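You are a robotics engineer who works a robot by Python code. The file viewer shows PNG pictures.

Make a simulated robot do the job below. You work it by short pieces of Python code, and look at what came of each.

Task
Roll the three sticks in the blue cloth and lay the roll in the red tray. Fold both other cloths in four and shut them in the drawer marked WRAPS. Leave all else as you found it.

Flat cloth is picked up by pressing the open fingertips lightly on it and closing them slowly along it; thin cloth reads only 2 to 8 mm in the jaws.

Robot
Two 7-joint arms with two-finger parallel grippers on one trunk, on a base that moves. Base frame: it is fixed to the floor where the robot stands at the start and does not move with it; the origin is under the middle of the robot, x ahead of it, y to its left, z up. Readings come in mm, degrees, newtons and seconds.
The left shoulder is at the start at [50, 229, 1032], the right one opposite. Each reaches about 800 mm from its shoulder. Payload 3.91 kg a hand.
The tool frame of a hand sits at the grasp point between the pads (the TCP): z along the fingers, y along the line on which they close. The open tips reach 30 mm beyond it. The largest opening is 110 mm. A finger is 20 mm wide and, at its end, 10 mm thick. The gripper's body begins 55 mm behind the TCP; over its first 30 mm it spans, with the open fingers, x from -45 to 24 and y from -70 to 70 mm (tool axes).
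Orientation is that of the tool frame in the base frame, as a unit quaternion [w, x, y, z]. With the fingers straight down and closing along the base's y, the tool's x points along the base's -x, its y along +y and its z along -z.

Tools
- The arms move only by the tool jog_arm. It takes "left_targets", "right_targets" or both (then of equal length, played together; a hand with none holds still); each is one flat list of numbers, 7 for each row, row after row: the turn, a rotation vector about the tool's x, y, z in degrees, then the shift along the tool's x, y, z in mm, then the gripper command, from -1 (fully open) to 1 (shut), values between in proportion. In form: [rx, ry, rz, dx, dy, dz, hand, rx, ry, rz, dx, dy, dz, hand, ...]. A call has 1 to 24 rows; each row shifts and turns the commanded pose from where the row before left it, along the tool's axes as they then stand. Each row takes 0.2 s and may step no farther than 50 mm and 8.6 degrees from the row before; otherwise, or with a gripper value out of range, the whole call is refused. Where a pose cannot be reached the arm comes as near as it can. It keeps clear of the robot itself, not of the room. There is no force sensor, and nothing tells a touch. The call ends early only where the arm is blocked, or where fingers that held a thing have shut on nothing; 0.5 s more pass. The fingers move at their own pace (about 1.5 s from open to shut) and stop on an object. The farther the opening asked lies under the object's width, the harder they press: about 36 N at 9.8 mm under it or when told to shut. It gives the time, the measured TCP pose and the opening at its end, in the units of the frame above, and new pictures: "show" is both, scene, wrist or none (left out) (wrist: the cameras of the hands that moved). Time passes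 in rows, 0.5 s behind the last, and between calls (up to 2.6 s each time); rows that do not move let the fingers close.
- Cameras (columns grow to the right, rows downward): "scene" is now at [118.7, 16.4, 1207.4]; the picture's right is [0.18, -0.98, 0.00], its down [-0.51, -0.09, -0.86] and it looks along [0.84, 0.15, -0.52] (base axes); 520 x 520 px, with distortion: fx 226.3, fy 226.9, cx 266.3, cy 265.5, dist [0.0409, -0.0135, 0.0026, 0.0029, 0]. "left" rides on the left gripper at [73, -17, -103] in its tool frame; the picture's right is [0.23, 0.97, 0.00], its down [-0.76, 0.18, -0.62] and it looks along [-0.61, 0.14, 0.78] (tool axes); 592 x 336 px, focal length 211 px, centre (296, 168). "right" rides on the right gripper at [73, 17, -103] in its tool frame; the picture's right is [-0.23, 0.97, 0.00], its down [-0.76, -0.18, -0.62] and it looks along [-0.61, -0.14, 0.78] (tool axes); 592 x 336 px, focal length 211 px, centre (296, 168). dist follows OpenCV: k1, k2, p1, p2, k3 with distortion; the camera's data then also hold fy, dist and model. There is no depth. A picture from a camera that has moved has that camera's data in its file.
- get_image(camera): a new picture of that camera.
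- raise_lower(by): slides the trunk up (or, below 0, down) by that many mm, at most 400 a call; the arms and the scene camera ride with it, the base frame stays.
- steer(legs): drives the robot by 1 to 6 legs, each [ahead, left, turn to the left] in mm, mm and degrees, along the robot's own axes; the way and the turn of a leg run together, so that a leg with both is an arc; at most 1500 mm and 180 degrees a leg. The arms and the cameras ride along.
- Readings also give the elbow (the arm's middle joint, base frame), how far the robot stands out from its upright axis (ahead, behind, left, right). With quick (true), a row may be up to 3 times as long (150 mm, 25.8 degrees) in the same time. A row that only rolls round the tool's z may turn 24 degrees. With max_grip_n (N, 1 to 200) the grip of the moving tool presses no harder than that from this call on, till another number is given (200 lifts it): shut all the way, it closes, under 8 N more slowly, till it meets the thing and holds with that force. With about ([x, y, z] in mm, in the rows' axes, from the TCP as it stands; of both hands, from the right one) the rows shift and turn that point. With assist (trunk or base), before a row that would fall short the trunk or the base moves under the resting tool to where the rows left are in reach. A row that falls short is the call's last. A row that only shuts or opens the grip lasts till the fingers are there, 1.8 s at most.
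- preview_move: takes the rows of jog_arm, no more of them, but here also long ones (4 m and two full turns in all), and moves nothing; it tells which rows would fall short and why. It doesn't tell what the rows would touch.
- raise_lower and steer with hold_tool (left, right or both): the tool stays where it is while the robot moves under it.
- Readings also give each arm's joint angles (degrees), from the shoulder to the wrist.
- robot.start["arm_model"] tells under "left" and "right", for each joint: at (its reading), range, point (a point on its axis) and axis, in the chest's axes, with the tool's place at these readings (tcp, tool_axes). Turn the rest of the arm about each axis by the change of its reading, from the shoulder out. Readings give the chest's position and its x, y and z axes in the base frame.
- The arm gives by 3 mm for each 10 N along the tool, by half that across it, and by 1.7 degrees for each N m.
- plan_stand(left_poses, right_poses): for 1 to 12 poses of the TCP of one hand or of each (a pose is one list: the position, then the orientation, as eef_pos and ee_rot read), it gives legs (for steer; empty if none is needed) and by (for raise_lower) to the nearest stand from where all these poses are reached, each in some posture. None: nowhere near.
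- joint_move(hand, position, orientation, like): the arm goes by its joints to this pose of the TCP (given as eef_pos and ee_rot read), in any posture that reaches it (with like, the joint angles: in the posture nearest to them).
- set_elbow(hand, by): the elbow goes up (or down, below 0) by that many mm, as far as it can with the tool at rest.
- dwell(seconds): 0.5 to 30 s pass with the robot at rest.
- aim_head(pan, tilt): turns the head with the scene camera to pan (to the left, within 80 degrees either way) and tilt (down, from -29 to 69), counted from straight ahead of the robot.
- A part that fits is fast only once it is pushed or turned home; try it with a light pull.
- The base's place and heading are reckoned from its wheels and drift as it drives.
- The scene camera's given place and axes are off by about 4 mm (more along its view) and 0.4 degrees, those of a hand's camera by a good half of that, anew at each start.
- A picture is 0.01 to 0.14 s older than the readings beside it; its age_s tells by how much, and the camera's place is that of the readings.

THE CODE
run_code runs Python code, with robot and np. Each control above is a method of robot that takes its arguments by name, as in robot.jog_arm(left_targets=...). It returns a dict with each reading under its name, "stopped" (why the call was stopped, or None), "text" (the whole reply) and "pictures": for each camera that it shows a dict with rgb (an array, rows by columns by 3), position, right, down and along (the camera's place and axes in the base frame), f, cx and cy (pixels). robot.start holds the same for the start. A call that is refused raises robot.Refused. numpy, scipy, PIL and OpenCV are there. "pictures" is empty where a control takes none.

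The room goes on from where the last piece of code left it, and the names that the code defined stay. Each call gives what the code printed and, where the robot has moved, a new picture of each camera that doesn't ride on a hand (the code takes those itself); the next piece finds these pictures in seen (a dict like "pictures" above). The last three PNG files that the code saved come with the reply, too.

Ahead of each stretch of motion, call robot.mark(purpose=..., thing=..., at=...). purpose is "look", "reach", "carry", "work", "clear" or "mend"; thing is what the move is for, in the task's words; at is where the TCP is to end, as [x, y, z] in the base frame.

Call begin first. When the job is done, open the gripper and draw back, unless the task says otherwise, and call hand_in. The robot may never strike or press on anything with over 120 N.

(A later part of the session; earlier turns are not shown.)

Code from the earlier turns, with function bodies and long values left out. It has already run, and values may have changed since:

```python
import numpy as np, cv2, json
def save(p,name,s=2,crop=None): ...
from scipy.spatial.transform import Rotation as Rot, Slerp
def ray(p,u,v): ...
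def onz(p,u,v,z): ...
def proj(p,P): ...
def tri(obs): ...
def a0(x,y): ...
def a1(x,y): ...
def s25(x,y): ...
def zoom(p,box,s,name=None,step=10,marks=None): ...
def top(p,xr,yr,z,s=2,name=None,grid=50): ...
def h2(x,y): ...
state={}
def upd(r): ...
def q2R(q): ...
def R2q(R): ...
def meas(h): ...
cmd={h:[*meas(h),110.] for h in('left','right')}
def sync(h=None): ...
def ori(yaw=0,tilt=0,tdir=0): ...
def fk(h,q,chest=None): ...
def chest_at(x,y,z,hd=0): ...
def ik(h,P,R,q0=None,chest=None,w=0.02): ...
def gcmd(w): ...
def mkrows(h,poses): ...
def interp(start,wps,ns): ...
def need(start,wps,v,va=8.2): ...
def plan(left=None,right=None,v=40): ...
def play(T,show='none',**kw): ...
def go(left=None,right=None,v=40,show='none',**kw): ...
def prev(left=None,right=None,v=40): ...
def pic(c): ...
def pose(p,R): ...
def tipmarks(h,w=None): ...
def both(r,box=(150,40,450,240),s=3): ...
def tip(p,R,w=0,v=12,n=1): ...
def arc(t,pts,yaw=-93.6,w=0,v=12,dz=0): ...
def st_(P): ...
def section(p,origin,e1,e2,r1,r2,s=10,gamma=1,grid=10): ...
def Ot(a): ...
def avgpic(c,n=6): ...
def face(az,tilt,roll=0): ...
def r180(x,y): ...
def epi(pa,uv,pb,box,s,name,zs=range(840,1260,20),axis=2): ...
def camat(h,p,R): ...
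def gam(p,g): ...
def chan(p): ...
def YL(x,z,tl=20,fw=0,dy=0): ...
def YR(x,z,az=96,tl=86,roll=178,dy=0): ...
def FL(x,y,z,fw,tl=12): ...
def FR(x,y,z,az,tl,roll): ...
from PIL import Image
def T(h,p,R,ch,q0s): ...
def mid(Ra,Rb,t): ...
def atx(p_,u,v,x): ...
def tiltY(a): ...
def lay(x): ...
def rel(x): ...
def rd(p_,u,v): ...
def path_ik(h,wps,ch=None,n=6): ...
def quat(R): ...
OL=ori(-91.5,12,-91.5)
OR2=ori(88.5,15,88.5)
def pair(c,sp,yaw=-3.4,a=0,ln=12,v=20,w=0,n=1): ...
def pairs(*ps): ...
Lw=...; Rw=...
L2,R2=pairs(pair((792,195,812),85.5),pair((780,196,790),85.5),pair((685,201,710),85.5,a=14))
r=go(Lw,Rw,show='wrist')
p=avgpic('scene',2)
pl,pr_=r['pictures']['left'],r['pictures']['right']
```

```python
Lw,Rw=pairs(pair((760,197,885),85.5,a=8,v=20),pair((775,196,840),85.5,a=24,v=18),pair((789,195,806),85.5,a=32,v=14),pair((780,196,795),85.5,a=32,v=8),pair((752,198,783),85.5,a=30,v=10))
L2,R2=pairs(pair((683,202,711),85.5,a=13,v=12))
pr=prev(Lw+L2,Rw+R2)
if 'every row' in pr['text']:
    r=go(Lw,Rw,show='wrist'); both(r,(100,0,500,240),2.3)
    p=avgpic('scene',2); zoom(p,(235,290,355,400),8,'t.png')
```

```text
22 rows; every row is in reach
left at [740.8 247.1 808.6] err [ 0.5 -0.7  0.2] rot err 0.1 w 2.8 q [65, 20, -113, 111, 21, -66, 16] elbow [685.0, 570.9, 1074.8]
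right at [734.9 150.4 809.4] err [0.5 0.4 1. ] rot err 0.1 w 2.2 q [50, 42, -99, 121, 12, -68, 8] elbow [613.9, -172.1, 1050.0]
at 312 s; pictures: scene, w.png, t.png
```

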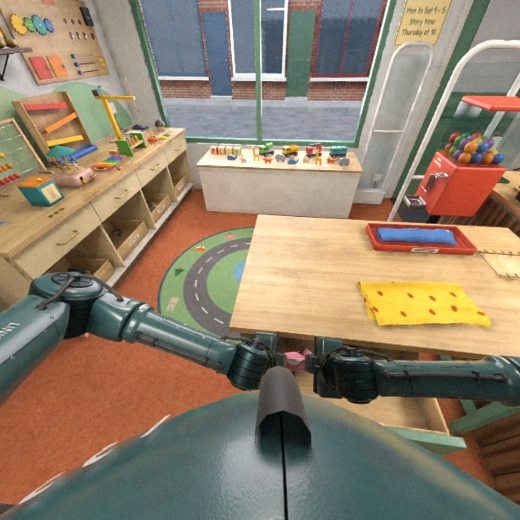

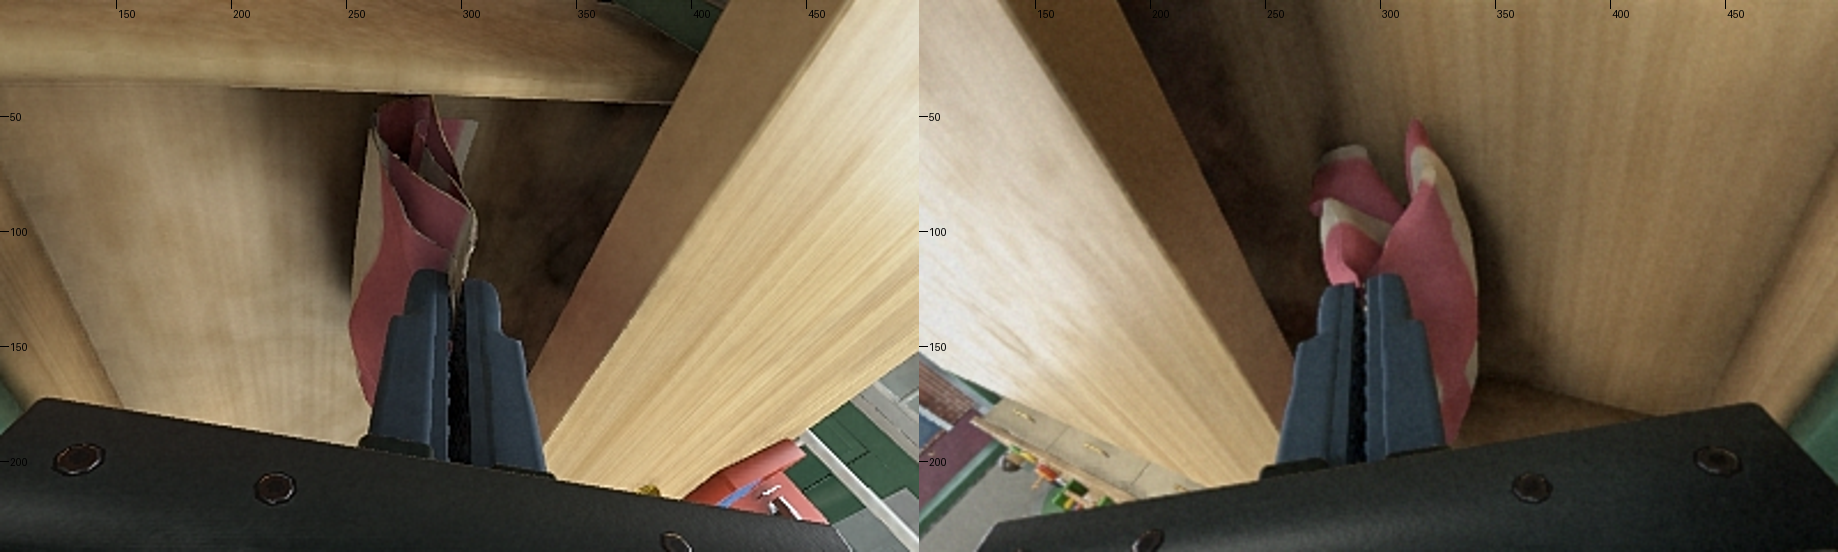

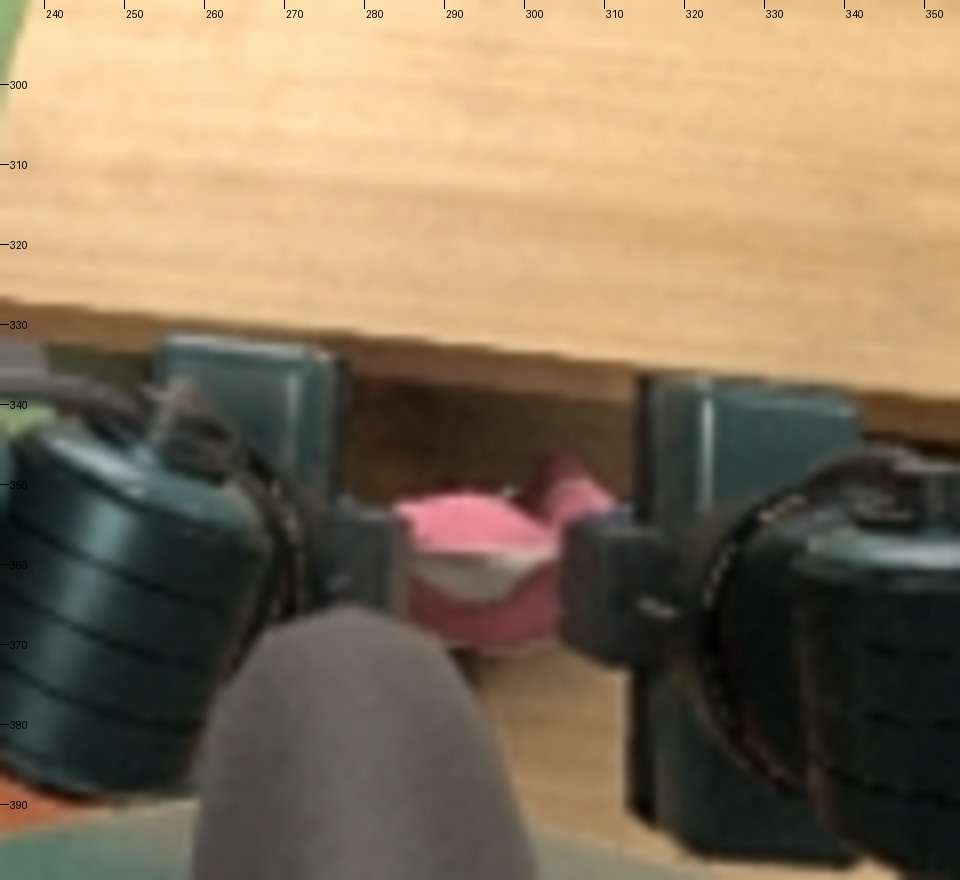

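```python
Lw,Rw=pairs(pair((712,200,750),85.5,a=24,v=12),pair((682,202,712),85.5,a=14,v=10))
r=go(Lw,Rw,show='wrist'); both(r,(100,0,500,240),2.3)
```

```text
left at [677.8 251.  740.9] err [-0.  -0.3  0.4] rot err 0.6 w 2.8 q [58, 20, -115, 105, 30, -59, 13] elbow [667.9, 567.2, 1044.1]
right at [672.3 154.4 742.3] err [0.3 0.9 1.8] rot err 0.3 w 2.2 q [45, 40, -102, 115, 23, -61, 7] elbow [603.9, -162.8, 1030.0]
at 314 s; pictures: scene, w.png
```

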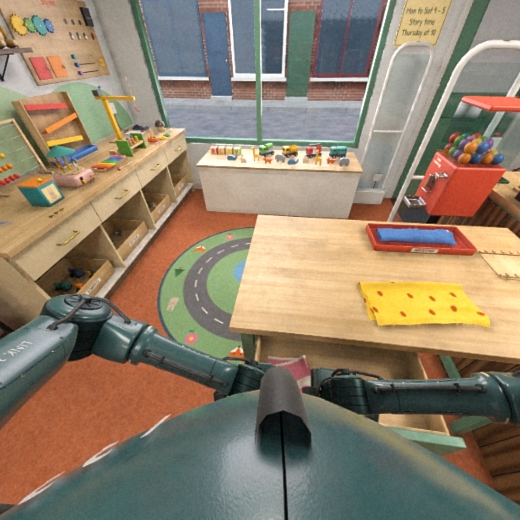

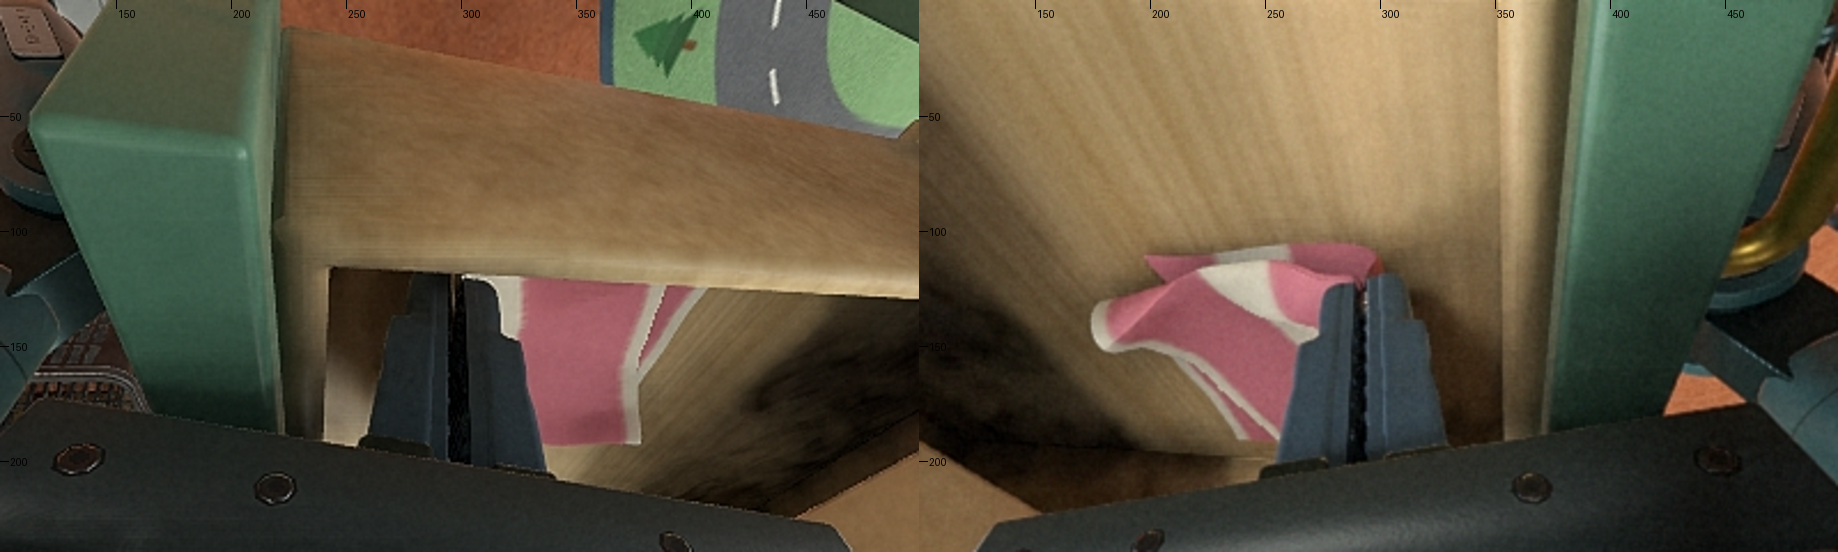

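```python
robot.mark(purpose='clear',thing='pink cloth',at=[690,200,880])
Lw,Rw=pairs(pair((684,202,713),86,a=9,w=20,v=10,n=3),pair((679,202,730),90,a=2,w=20,v=9),pair((680,202,775),96,a=0,w=24,v=22),pair((715,190,850),120,a=0,w=40,v=35))
r=go(Lw,Rw,show='wrist'); both(r,(100,0,500,240),2.3)
p=avgpic('scene',2); zoom(p,(235,290,355,400),8,'t.png')
```

```text
left at [719.4 256.2 878.4] err [ 0.5  0.1 -0.9] rot err 0.2 w 40.0 q [77, 23, -105, 111, 72, -64, -3] elbow [704.0, 586.0, 1142.1]
right at [712.1 124.5 880.5] err [1.  0.6 1.2] rot err 0.2 w 40.3 q [65, 49, -93, 124, 67, -70, -10] elbow [628.0, -200.0, 1119.0]
at 318 s; pictures: scene, w.png, t.png
```

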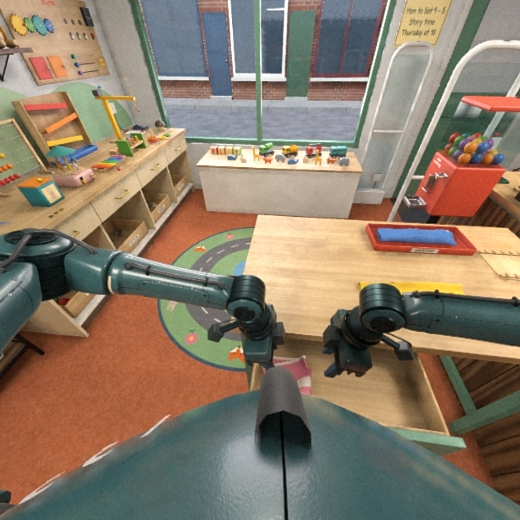

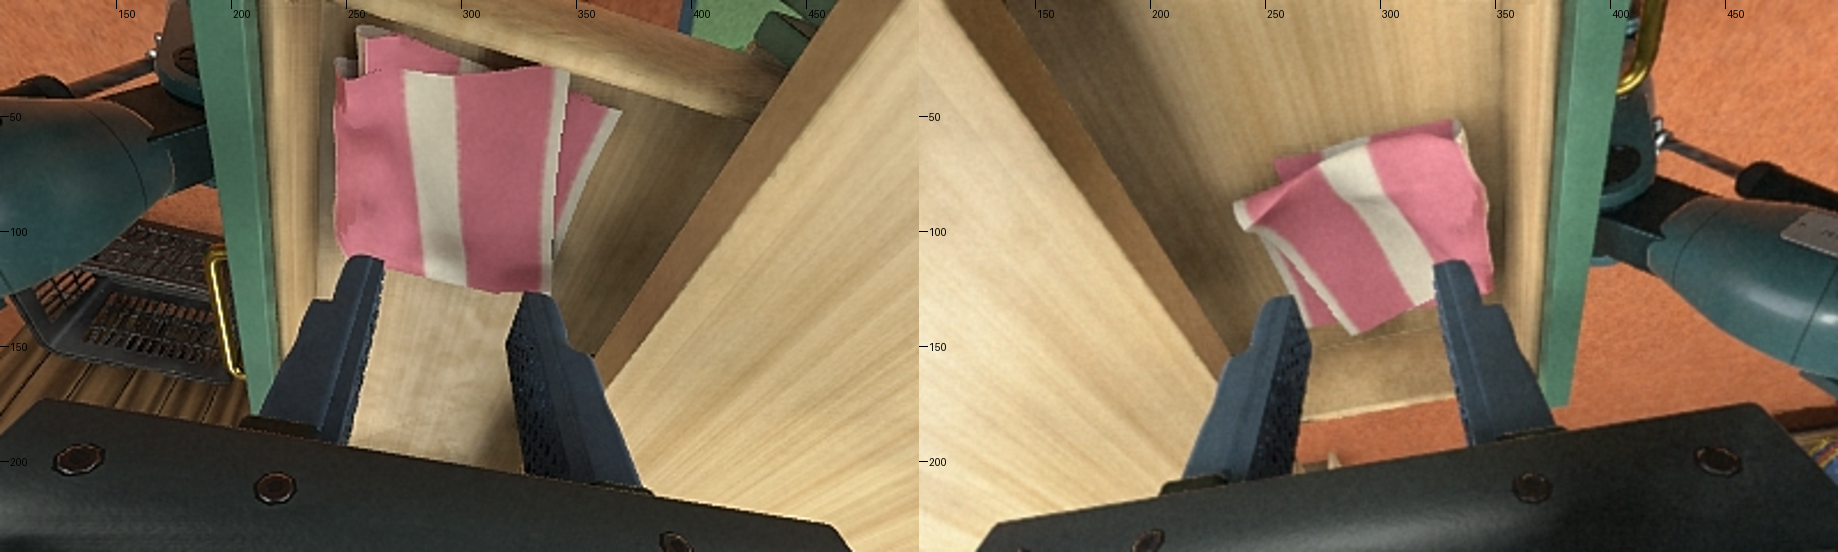

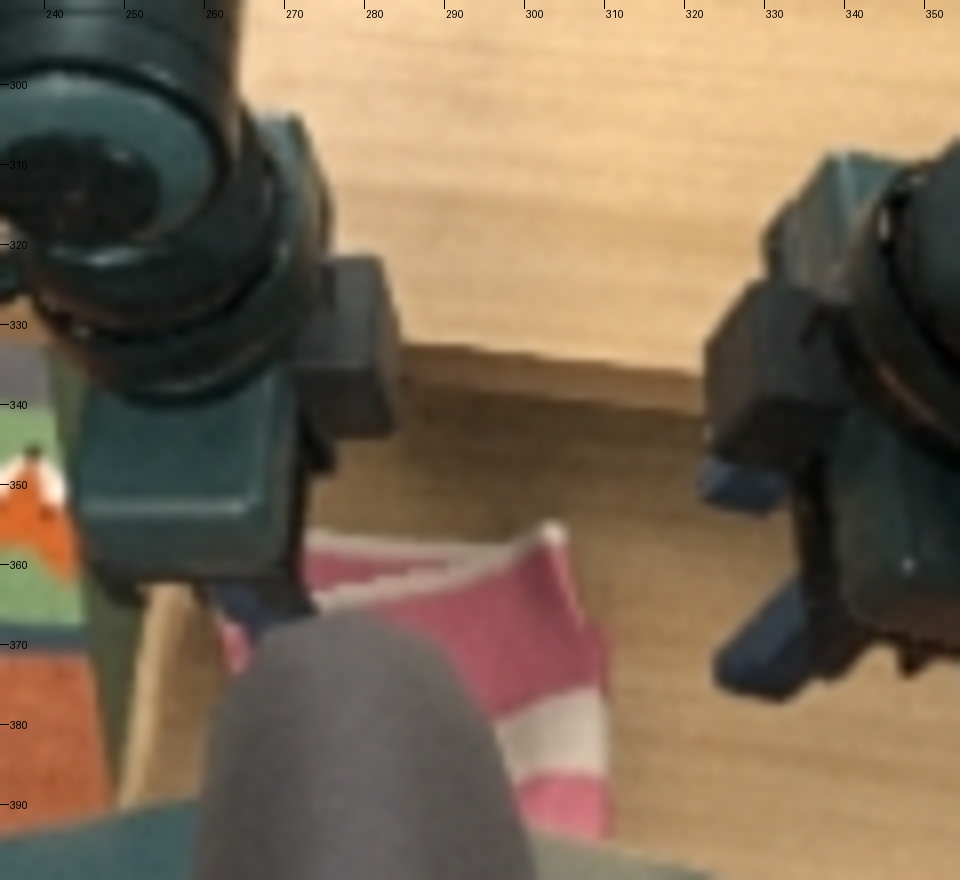

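```python
pl=avgpic('left',3); pr_=avgpic('right',3)
zoom(pl,(225,0,385,140),6,'a.png'); zoom(pr_,(215,35,375,160),6,'b.png')
a=top(pl,(630,830),(100,320),700,3,None,20); b=top(pr_,(630,830),(100,320),700,3,None,20)
o=Image.new('RGB',(a.width*2,a.height)); o.paste(a,(0,0)); o.paste(b,(a.width,0)); o.save('t.png')
print(tri([(pl,346.5,30),(pr_,289.5,145)]),tri([(pl,369.5,47),(pr_,269,141.5)]),tri([(p,303.5,355),(pr_,237,88)]))
```

```text
(array([760.8, 277.6, 703.2]), [array([-1.3, -0.4]), array([-0.8,  0.3])]) (array([793.6, 264.2, 696.9]), [array([-1.5, -0.5]), array([-0.9,  0.5])]) (array([795.7, 156.8, 702.1]), [array([0.1, 0.8]), array([-1.3,  0.9])])
at 318 s; pictures: a.png, b.png, t.png
```

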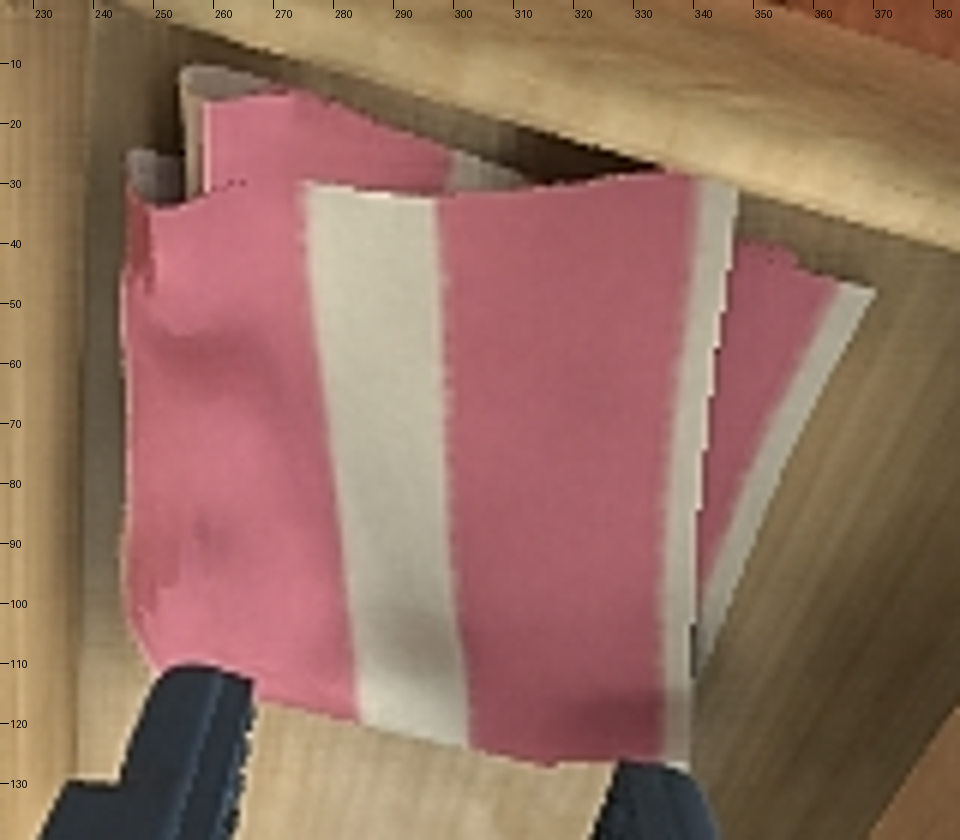

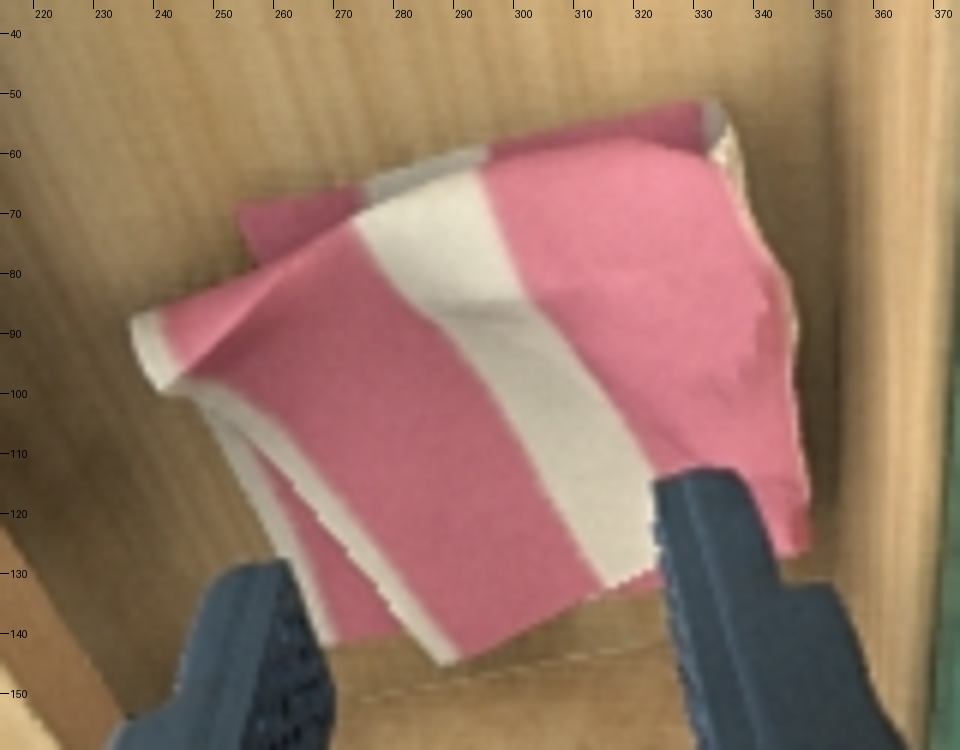

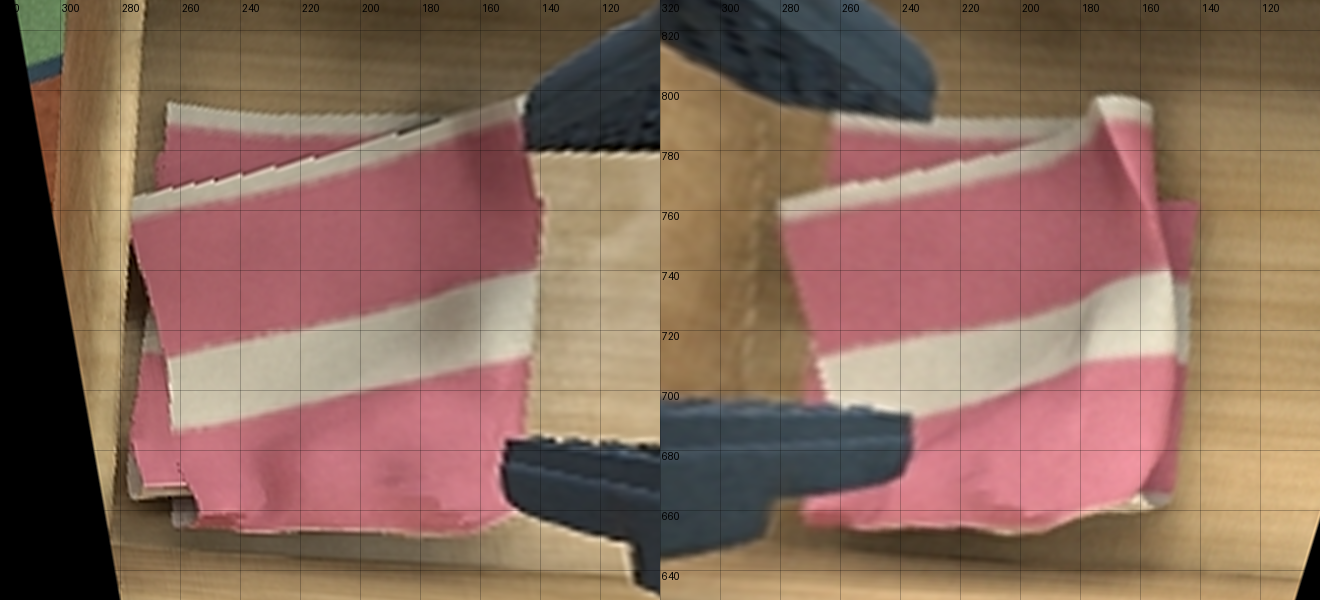

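```python
def YL(x,y,z,ln,yaw=-88.2,w=0,v=12,n=1): return tip((x,y,z),ori(yaw-90,ln,yaw-90),w,v,n)
def YR(x,y,z,ln,yaw=-88.2,w=0,v=12,n=1): return tip((x,y,z),ori(yaw+90,ln,yaw+90),w,v,n)
def segd(a,b,c,d):
    t=np.linspace(0,1,30)[:,None]; A=a+(b-a)*t; B=c+(d-c)*t
    return np.min(np.linalg.norm(A[:,None]-B[None],axis=2))
for st in [(388,-60,1210,-30),(380,-50,1210,-32),(380,-50,1170,-30),(375,-60,1210,-35),(385,-80,1210,-28)]:
    ch=chest_at(*st)
    for lnL,lnR in ((0,16),):
        wl=YL(997,-181,803,lnL); wr=YR(895,-185,803,lnR)
        ql,el,_=ik('left',wl[0],wl[1],q0=[72,5,-92,45,88,-70,-100],chest=ch); qr,er,_=ik('right',wr[0],wr[1],q0=[68,15,-83,55,80,-70,10],chest=ch)
        pL=fk('left',ql,ch)[2]; pR=fk('right',qr,ch)[2]
        print(st,np.round(ql),round(el,1),np.round(qr),round(er,1),'gap',round(segd(pL[3],pL[5],pR[3],pR[5])))
```

```text
(388, -60, 1210, -30) [  73.   21.  -96.   50.   85.  -71. -118.] 0.0 [ 65. -11. -93.  54.  58. -65.  39.] 0.0 gap 143
(380, -50, 1210, -32) [  73.   22.  -95.   48.   86.  -71. -119.] 0.0 [ 66. -15. -93.  48.  61. -64.  35.] 0.0 gap 142
(380, -50, 1170, -30) [  77.   21.  -94.   50.   86.  -75. -118.] 0.0 [ 70.  -9. -91.  57.  61. -69.  39.] 0.0 gap 141
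(375, -60, 1210, -35) [  73.   29.  -95.   54.   86.  -70. -117.] 0.0 [ 64. -22. -90.  39.  59. -63.  29.] 1.4 gap 146
(385, -80, 1210, -28) [  73.   21.  -96.   50.   85.  -71. -120.] 0.0 [ 65. -11. -93.  54.  58. -66.  42.] 0.0 gap 140
at 318 s; pictures: none, as the robot has not moved
```

```python
x0,y0,h0=state['robot x, y, heading']; print(x0,y0,h0,state['chest axes'][0])
h1=h0-28.5; d=np.array([383-x0,-56-y0]); c,s=np.cos(np.radians(h1)),np.sin(np.radians(h1))
leg=[float(d[0]*c+d[1]*s),float(-d[0]*s+d[1]*c),0]; print(leg)
robot.mark(purpose='reach',thing='yellow cloth',at=[685,-220,880])
r=upd(robot.steer(legs=[[0,0,-28.5],leg])); sync(); print(r['stopped'],r['text'][-700:])
p=avgpic('scene',3); top(p,(780,1100),(-420,80),804,2.4,'t.png')
pl=pic('left'); pr_=pic('right')
im=np.vstack([pl['rgb'],pr_['rgb']]); Image.fromarray(im).resize((1184,1344),Image.LANCZOS).save('w.png')
```

```text
377.0 249.8 0.9 [0.9999, 0.014, 0.0]
[146.993149015041, -268.2212783181863, 0]
stopped in leg 2: the robot was blocked; the commanded pose is now the measured one  0.868, 0.484, -0.092]
left_width: 40.0
left_joint angles: [77.3, 23.4, -104.7, 110.7, 72.2, -64.0, -3.2]
left_elbow: [829.1, 265.0, 1142.0]
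right_eef_pos: [617.3, -145.7, 880.7]
right_ee_rot: [0.091, -0.484, 0.869, 0.053]
right_width: 40.3
right_joint angles: [65.3, 49.2, -92.6, 123.6, 66.7, -69.7, -9.6]
right_elbow: [390.0, -390.9, 1119.1]
trunk travel left (down, up): [-431.0, 72.0]
robot x, y, heading: [376.2, 123.8, -27.4]
stands out: [400.0, 300.0, 400.0, 510.0]
chest position: [378.6, 122.6, 1210.9]
chest axes: [[0.8868, -0.4621, 0.0], [0.4621, 0.8868, 0.0], [0.0, 0.0, 1.0]]
head pan, tilt: [2.1, 44.0]
stopped in leg 2: the robot was blocked; the commanded pose is now the measured one
at 326 s; pictures: scene, t.png, w.png
```

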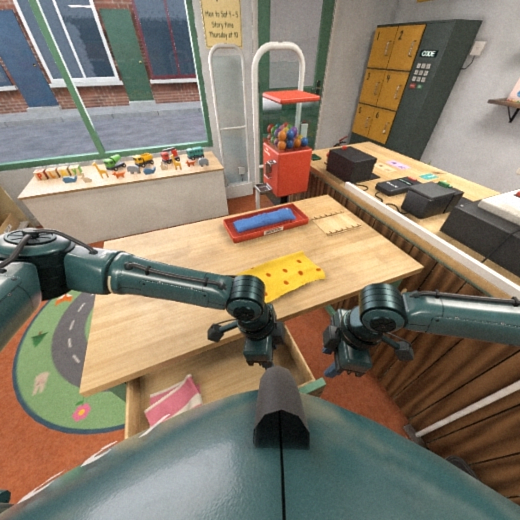

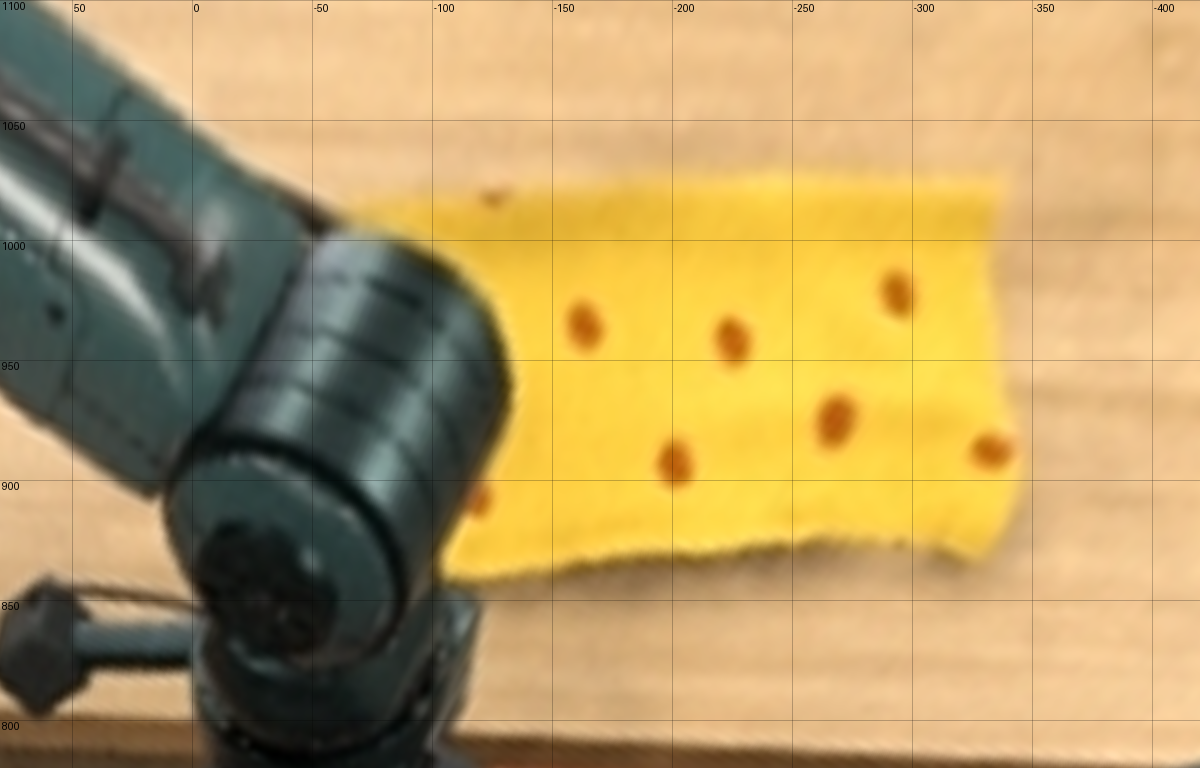

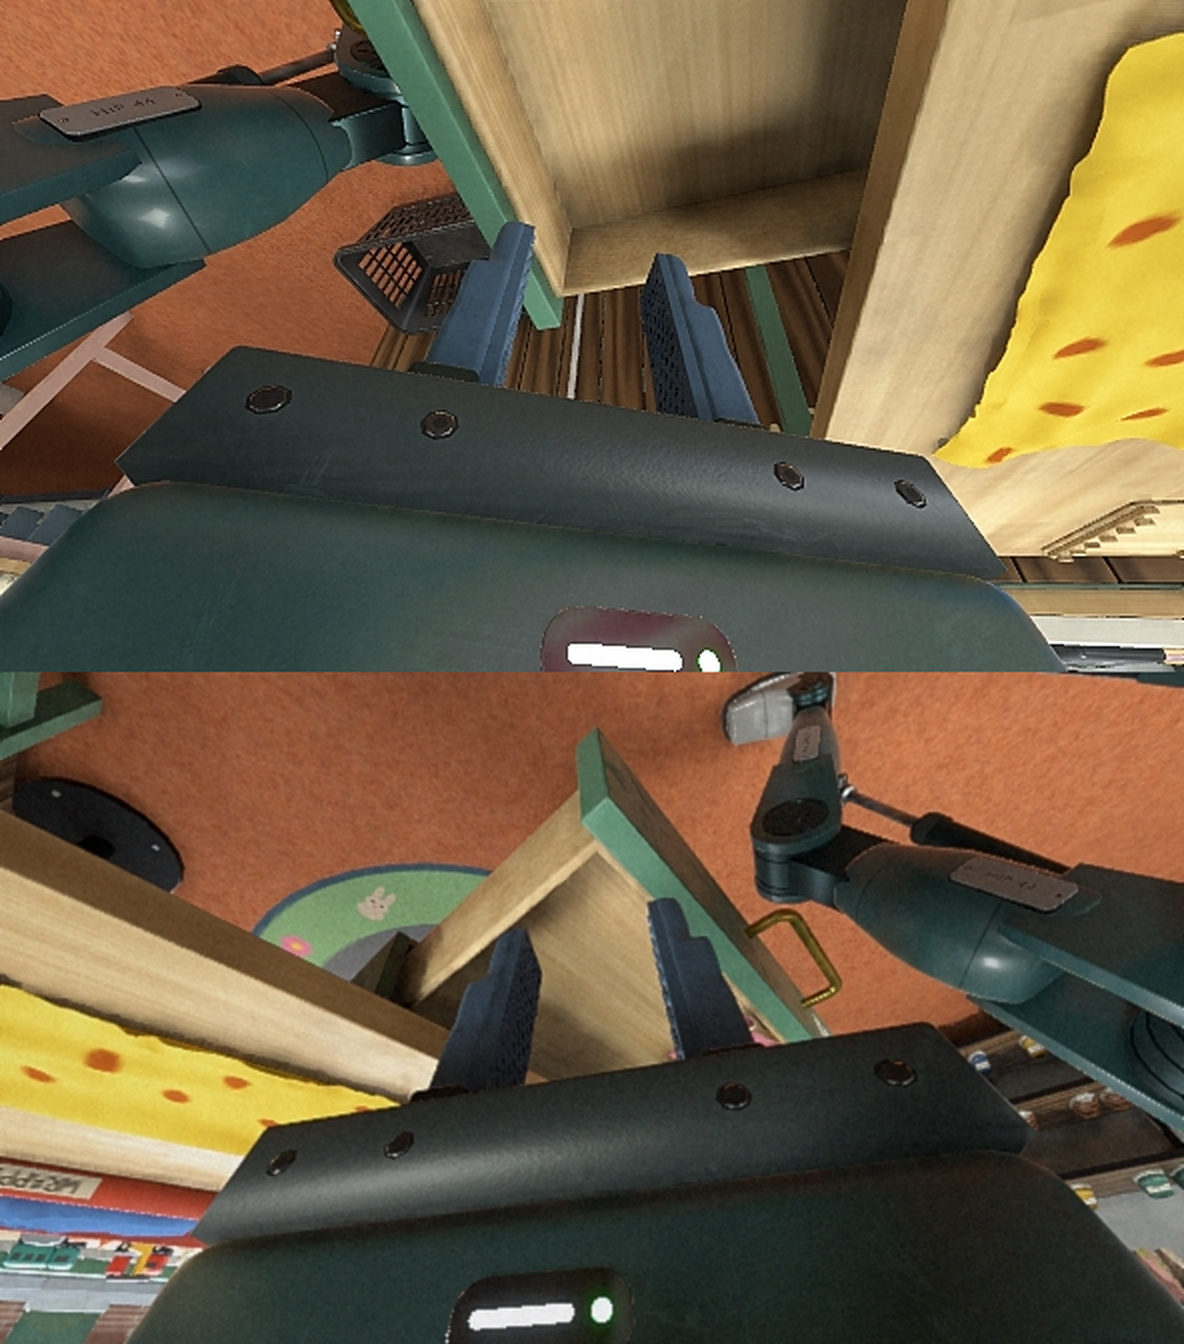

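```python
print(r['text'])
print('panel corner', tri([(pl,537/2,328/2),(pr_,582/2,(822-672)/2)]), tri([(pl,560/2,326/2),(pr_,603/2,(803-672)/2)]))
print('handle', [np.round(onz(pr_,u/2,(v-672)/2,714)) for u,v in ((793,915),(836,990),(750,932),(803,1003))])
print('table edge',[np.round(onz(pl,u/2,v/2,802)) for u,v in ((945,5),(826,436))])
zoom(pr_,(330,0,592,230),4.5,'a.png',50)
```

```text
time_s: 326.2
left_eef_pos: [686.3, -33.1, 878.2]
left_ee_rot: [0.052, 0.868, 0.484, -0.092]
left_width: 40.0
left_joint angles: [77.3, 23.4, -104.7, 110.7, 72.2, -64.0, -3.2]
left_elbow: [829.1, 265.0, 1142.0]
right_eef_pos: [617.3, -145.7, 880.7]
right_ee_rot: [0.091, -0.484, 0.869, 0.053]
right_width: 40.3
right_joint angles: [65.3, 49.2, -92.6, 123.6, 66.7, -69.7, -9.6]
right_elbow: [390.0, -390.9, 1119.1]
trunk travel left (down, up): [-431.0, 72.0]
robot x, y, heading: [376.2, 123.8, -27.4]
stands out: [400.0, 300.0, 400.0, 510.0]
chest position: [378.6, 122.6, 1210.9]
chest axes: [[0.8868, -0.4621, 0.0], [0.4621, 0.8868, 0.0], [0.0, 0.0, 1.0]]
head pan, tilt: [2.1, 44.0]
stopped in leg 2: the robot was blocked; the commanded pose is now the measured one
panel corner (array([ 610.7, -141.9,  777.5]), [array([4.8, 1.3]), array([ 7.3, -1.8])]) (array([ 611.7, -144.9,  769.6]), [array([-4.5, -0.9]), array([-6.7,  2.2])])
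handle [array([578.,  44., 714.]), array([589., 159., 714.]), array([609.,  35., 714.]), array([618., 154., 714.])]
table edge [array([802., -10., 802.]), array([ 789., -298.,  802.])]
at 326 s; pictures: a.png
```

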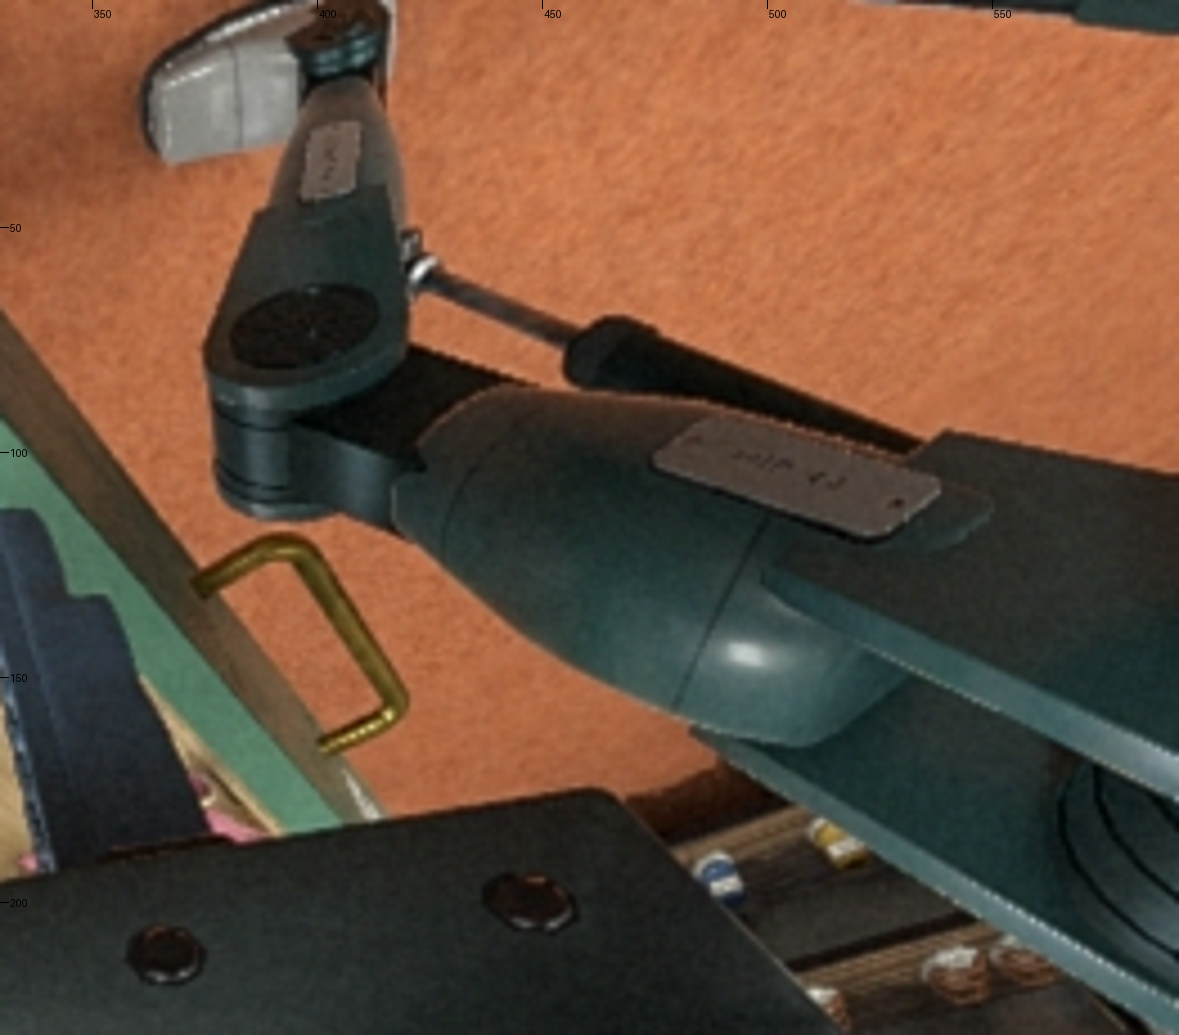

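```python
c0=np.array([377.5,123,0]); hd=np.radians(-27.5); ex=np.array([np.cos(hd),np.sin(hd),0]); ey=np.array([-np.sin(hd),np.cos(hd),0])
def sag(p_,u,v,yy):
    d=rd(p_,u,v); c=p_['position']; t=(yy-(c-c0)@ey)/(d@ey); P=c+t*d; return np.round([(P-c0)@ex,P[2]])
for u,v in [(398,72),(376,88),(417,112),(432,130),(453,148),(483,160),(520,185),(560,208),(361,20)]:
    print((u,v),[sag(pr_,u,v,yy) for yy in (85,125,165)])
print('right leg')
for u,v in [(190,22),(202,72),(165,90),(140,115),(102,133),(60,155),(20,178)]:
    print((u,v),[sag(pl,u,v,yy) for yy in (-85,-125,-165)])
for P in ([589,159],[578,44],[618,154],[632,333]):
    d=np.array([*P,0])-c0; print(P,round(d@ex),round(d@ey))
```

```text
(398, 72) [array([132., 489.]), array([108., 426.]), array([ 84., 364.])]
(376, 88) [array([192., 526.]), array([177., 468.]), array([161., 410.])]
(417, 112) [array([148., 638.]), array([126., 595.]), array([105., 552.])]
(432, 130) [array([145., 692.]), array([122., 656.]), array([100., 620.])]
(453, 148) [array([134., 740.]), array([111., 710.]), array([ 87., 680.])]
(483, 160) [array([110., 773.]), array([ 83., 748.]), array([ 57., 722.])]
(520, 185) [array([ 94., 822.]), array([ 65., 803.]), array([ 36., 784.])]
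(560, 208) [array([ 77., 859.]), array([ 46., 845.]), array([ 15., 831.])]
(361, 20) [array([127., 115.]), array([103.,   3.]), array([  78., -109.])]
right leg
(190, 22) [array([114., 454.]), array([ 65., 343.]), array([ 17., 231.])]
(202, 72) [array([199., 643.]), array([169., 572.]), array([139., 502.])]
(165, 90) [array([169., 704.]), array([132., 648.]), array([ 96., 591.])]
(140, 115) [array([164., 762.]), array([127., 718.]), array([ 89., 673.])]
(102, 133) [array([143., 799.]), array([101., 763.]), array([ 59., 727.])]
(60, 155) [array([126., 834.]), array([ 80., 806.]), array([ 34., 778.])]
(20, 178) [array([114., 864.]), array([ 66., 842.]), array([ 18., 820.])]
[589, 159] 171 130
[578, 44] 214 23
[618, 154] 199 139
[632, 333] 129 304
at 326 s; pictures: none, as the robot has not moved
```

```python
def gapinfo(ql,qr,ch):
    PL_,RL_,pL=fk('left',ql,ch); PR_,RR_,pR=fk('right',qr,ch)
    hl=PL_-RL_.apply([0,0,70]); hr=PR_-RR_.apply([0,0,70])
    return round(segd(pL[3],pL[5],pR[3],pR[5])),round(segd(pL[5],hl,pR[3],pR[5])),round(segd(pL[3],pL[5],pR[5],hr))
print('right far')
for st in [(360,-15,1210,0),(360,-15,1170,0),(360,-15,1190,6),(360,-15,1190,-6),(360,-50,1190,0),(360,30,1190,0)]:
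    ch=chest_at(*st)
    for lnR,lnL in ((-8,24),(-12,30)):
        wr=YR(1002,-175,803,lnR,91.8); wl=YL(902,-178,803,lnL,91.8)
        ql,el,_=ik('left',wl[0],wl[1],q0=[60,-10,-90,55,60,-65,50],chest=ch); qr,er,_=ik('right',wr[0],wr[1],q0=[80,20,-100,45,80,-60,-140],chest=ch)
        print(st,lnR,np.round(ql),round(el,1),np.round(qr),round(er,1),gapinfo(ql,qr,ch))
print('left far')
for st in [(340,-20,1210,-25),(340,-20,1170,-25),(340,-60,1190,-25),(350,-60,1190,-20),(355,-20,1170,-15)]:
    ch=chest_at(*st)
    for lnL,lnR in ((-8,24),(-14,30)):
        wl=YL(1002,-175,803,lnL); wr=YR(902,-178,803,lnR)
        ql,el,_=ik('left',wl[0],wl[1],q0=[72,5,-92,45,88,-70,-100],chest=ch); qr,er,_=ik('right',wr[0],wr[1],q0=[68,15,-83,55,80,-70,10],chest=ch)
        print(st,lnL,np.round(ql),round(el,1),np.round(qr),round(er,1),gapinfo(ql,qr,ch))
print('basket',[np.round(onz(pl,u/2,v/2,z)) for u,v,z in ((335,258,220),(400,332,220),(395,208,0),(465,196,0))])
```

```text
right far
(360, -15, 1210, 0) -8 [ 63. -22. -90.  38.  42. -66.  72.] 8.7 [  73.    9.  -97.   33.   86.  -64. -156.] 0.0 (90, 90, 165)
(360, -15, 1210, 0) -12 [ 60. -22. -90.  40.  33. -66.  77.] 3.7 [  74.   14. -100.   43.   83.  -59. -149.] 0.0 (104, 104, 168)
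(360, -15, 1170, 0) -8 [ 68. -22. -90.  41.  47. -71.  72.] 1.8 [  78.   13.  -98.   41.   86.  -67. -152.] 0.0 (85, 85, 161)
(360, -15, 1170, 0) -12 [ 68. -21. -94.  46.  42. -70.  79.] 0.0 [  78.   17. -100.   49.   83.  -63. -146.] 0.0 (101, 101, 166)
(360, -15, 1190, 6) -8 [ 63. -22. -90.  46.  42. -66.  71.] 29.3 [  77.   24. -100.   51.   85.  -64. -146.] 0.0 (129, 129, 179)
(360, -15, 1190, 6) -12 [ 61. -22. -90.  48.  33. -66.  75.] 24.1 [  77.   27. -101.   58.   81.  -60. -141.] 0.0 (137, 137, 180)
(360, -15, 1190, -6) -8 [ 67. -14. -92.  48.  47. -72.  78.] 0.0 [  74.   -9.  -94.    8.   87.  -66. -170.] 2.0 (61, 61, 157)
(360, -15, 1190, -6) -12 [ 66. -12. -94.  53.  39. -72.  84.] 0.0 [  75.    2.  -97.   29.   84.  -62. -157.] 0.0 (85, 85, 166)
(360, -50, 1190, 0) -8 [ 67. -15. -92.  49.  46. -71.  75.] 0.0 [  75.    6.  -98.   34.   86.  -66. -152.] 0.0 (85, 85, 160)
(360, -50, 1190, 0) -12 [ 65. -13. -94.  54.  39. -71.  81.] 0.0 [  76.   11. -100.   43.   82.  -62. -145.] 0.0 (104, 104, 166)
(360, 30, 1190, 0) -8 [ 64. -22. -90.  43.  43. -65.  75.] 34.4 [  76.   17.  -97.   40.   87.  -65. -157.] 0.0 (113, 113, 181)
(360, 30, 1190, 0) -12 [ 62. -22. -90.  45.  34. -66.  79.] 30.1 [  76.   21.  -99.   48.   84.  -60. -151.] 0.0 (124, 124, 182)
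left far
(340, -20, 1210, -25) -8 [  72.   -6.  -93.    8.   83.  -64. -137.] 11.5 [ 65.  -5. -90.  51.  54. -57.  38.] 0.0 (109, 148, 109)
(340, -20, 1210, -25) -14 [  72.   -4.  -98.   13.   81.  -62. -130.] 0.1 [ 62.  -1. -88.  58.  44. -54.  44.] 0.0 (119, 158, 119)
(340, -20, 1170, -25) -8 [  76.   -6.  -94.    8.   85.  -69. -137.] 3.2 [ 69.  -2. -89.  58.  55. -61.  40.] 0.0 (106, 156, 106)
(340, -20, 1170, -25) -14 [  77.    4.  -99.   30.   80.  -66. -122.] 0.0 [ 66.   1. -87.  64.  46. -59.  45.] 0.0 (130, 158, 129)
(340, -60, 1190, -25) -8 [  75.    8.  -96.   30.   83.  -68. -128.] 0.0 [ 67.  -9. -91.  52.  54. -60.  42.] 0.0 (123, 160, 123)
(340, -60, 1190, -25) -14 [  76.   13. -100.   43.   77.  -64. -117.] 0.0 [ 64.  -5. -89.  59.  44. -58.  48.] 0.0 (136, 158, 135)
(350, -60, 1190, -20) -8 [  74.   -6.  -95.   12.   85.  -68. -138.] 0.2 [ 65.   1. -88.  64.  49. -63.  48.] 0.0 (108, 160, 108)
(350, -60, 1190, -20) -14 [  76.    4. -100.   34.   78.  -64. -122.] 0.0 [ 62.   3. -86.  69.  39. -62.  53.] 0.0 (131, 158, 130)
(355, -20, 1170, -15) -8 [  75.  -16.  -94.    8.   82.  -66. -137.] 24.0 [ 65.  15. -84.  77.  49. -67.  50.] 0.0 (105, 136, 105)
(355, -20, 1170, -15) -14 [  75.  -17.  -97.    8.   80.  -63. -134.] 12.0 [ 61.  17. -82.  82.  39. -66.  53.] 0.0 (110, 147, 110)
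basket [array([ -93., -352.,  220.]), array([-123., -624.,  220.]), array([ -36., -382.,    0.]), array([ 167., -407.,    0.])]
at 326 s; pictures: none, as the robot has not moved
```

```python
def body(dw,h):
    c,s=np.cos(np.radians(h)),np.sin(np.radians(h)); return [float(dw[0]*c+dw[1]*s),float(-dw[0]*s+dw[1]*c)]
ch=chest_at(338,-16,1210,-23)
for h,w,q0 in (('right',YR(900,-176,803,20),[68,15,-83,55,80,-70,10]),('right',YR(838,-165,815,22),[68,15,-83,55,80,-70,10]),('left',YL(938,-166,803,-5),[72,5,-92,45,88,-70,-100])):
    q,e,_=ik(h,w[0],w[1],q0=q0,chest=ch); print(h,np.round(q),round(e,1))
robot.mark(purpose='reach',thing='yellow cloth',at=[620,-250,880])
r=upd(robot.steer(legs=[body([-40,-8],-25.2)+[4.4],body([0,-130],-23)+[0]])); sync(); print(r['stopped'],state['robot x, y, heading'],state['chest position'],state['chest axes'][0],state['time_s'])
p=avgpic('scene',3); top(p,(780,1100),(-420,80),804,2.4,'t.png')
```

```text
right [ 67.  -4. -90.  49.  59. -59.  35.] 0.0
right [ 62.   7. -88.  76.  47. -67.  50.] 0.0
left [  73.    4.  -98.   36.   82.  -69. -120.] 0.0
None [343.2, -10.8, -23.1] [342.8, -12.4, 1210.8] [0.9193, -0.3935, -0.0001] 328.6
at 329 s; pictures: scene, t.png
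```

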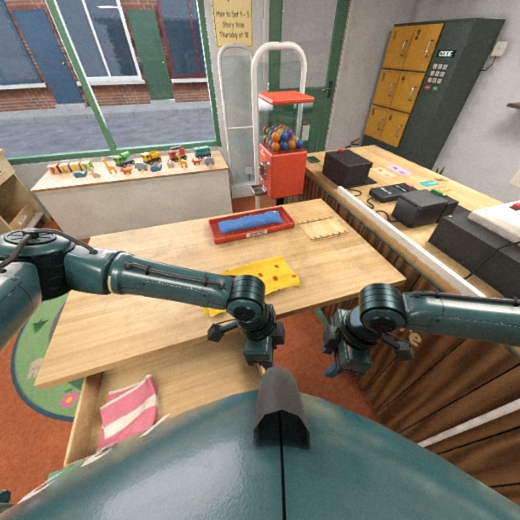

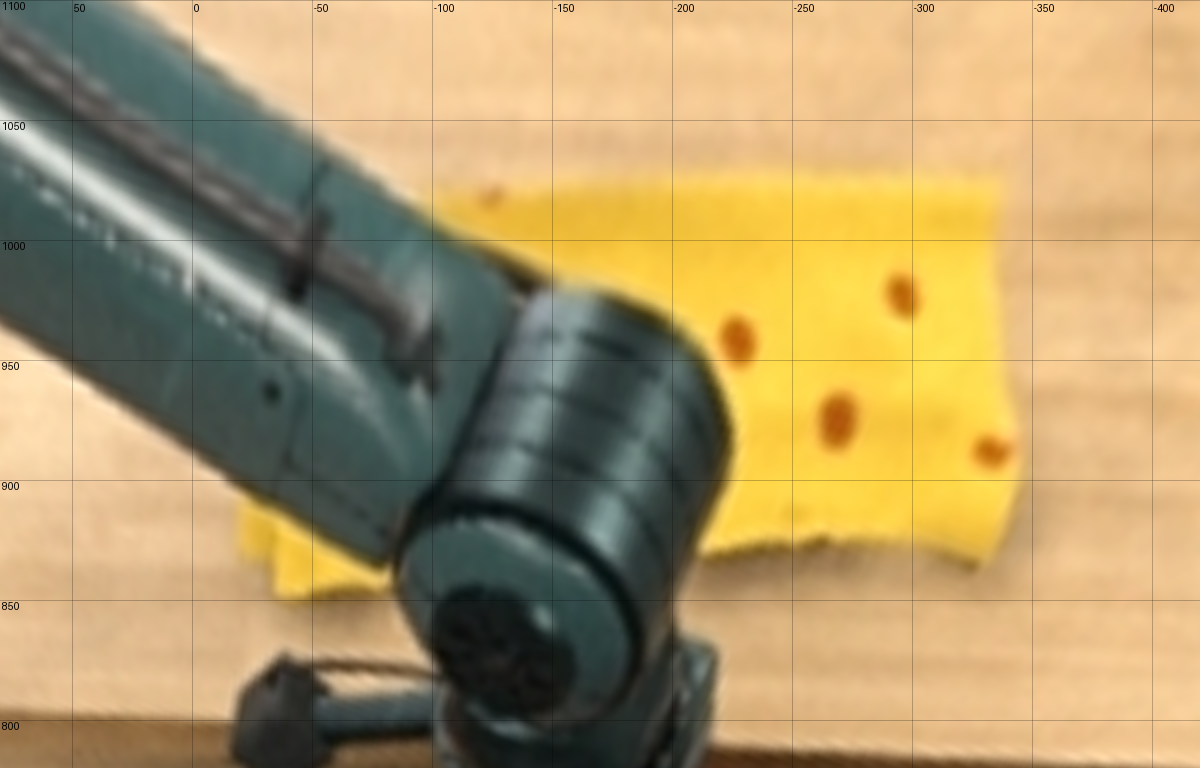

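```python
print(cmd['left'][0],cmd['right'][0])
Lw=[YL(810,-40,880,4,-55,46,40),YL(930,10,875,0,-88,52,40)]
Rw=[YR(730,-240,865,14,-55,48,40),YR(885,-180,850,19,-88,54,40)]
pr=prev(Lw,Rw)
if 'every row' in pr['text']:
    robot.mark(purpose='reach',thing='yellow cloth',at=[875,-180,878])
    r=go(Lw,Rw)
    p=avgpic('scene',2); top(p,(780,1100),(-420,80),804,2.4,'t.png')
    pl=avgpic('left',2); pr_=avgpic('right',2)
    top(pl,(780,1100),(-420,80),804,2.4,'a.png'); top(pr_,(780,1100),(-420,80),804,2.4,'b.png')
```

```text
[ 661.2 -144.4  878.3] [ 600.8 -261.9  880.5]
10 rows; every row is in reach
left at [929.3  10.7 905.4] err [-0.7  0.7  0.4] rot err 0.1 w 51.1 q [86, 41, -105, 80, 90, -72, -116] elbow [779.0, 255.1, 1187.1]
right at [ 874.9 -180.1  878.6] err [-0.3  0.2  0.2] rot err 0.4 w 54.2 q [67, 2, -84, 64, 55, -70, 38] elbow [565.9, -349.1, 1092.9]
at 332 s; pictures: scene, t.png, a.png, b.png
```

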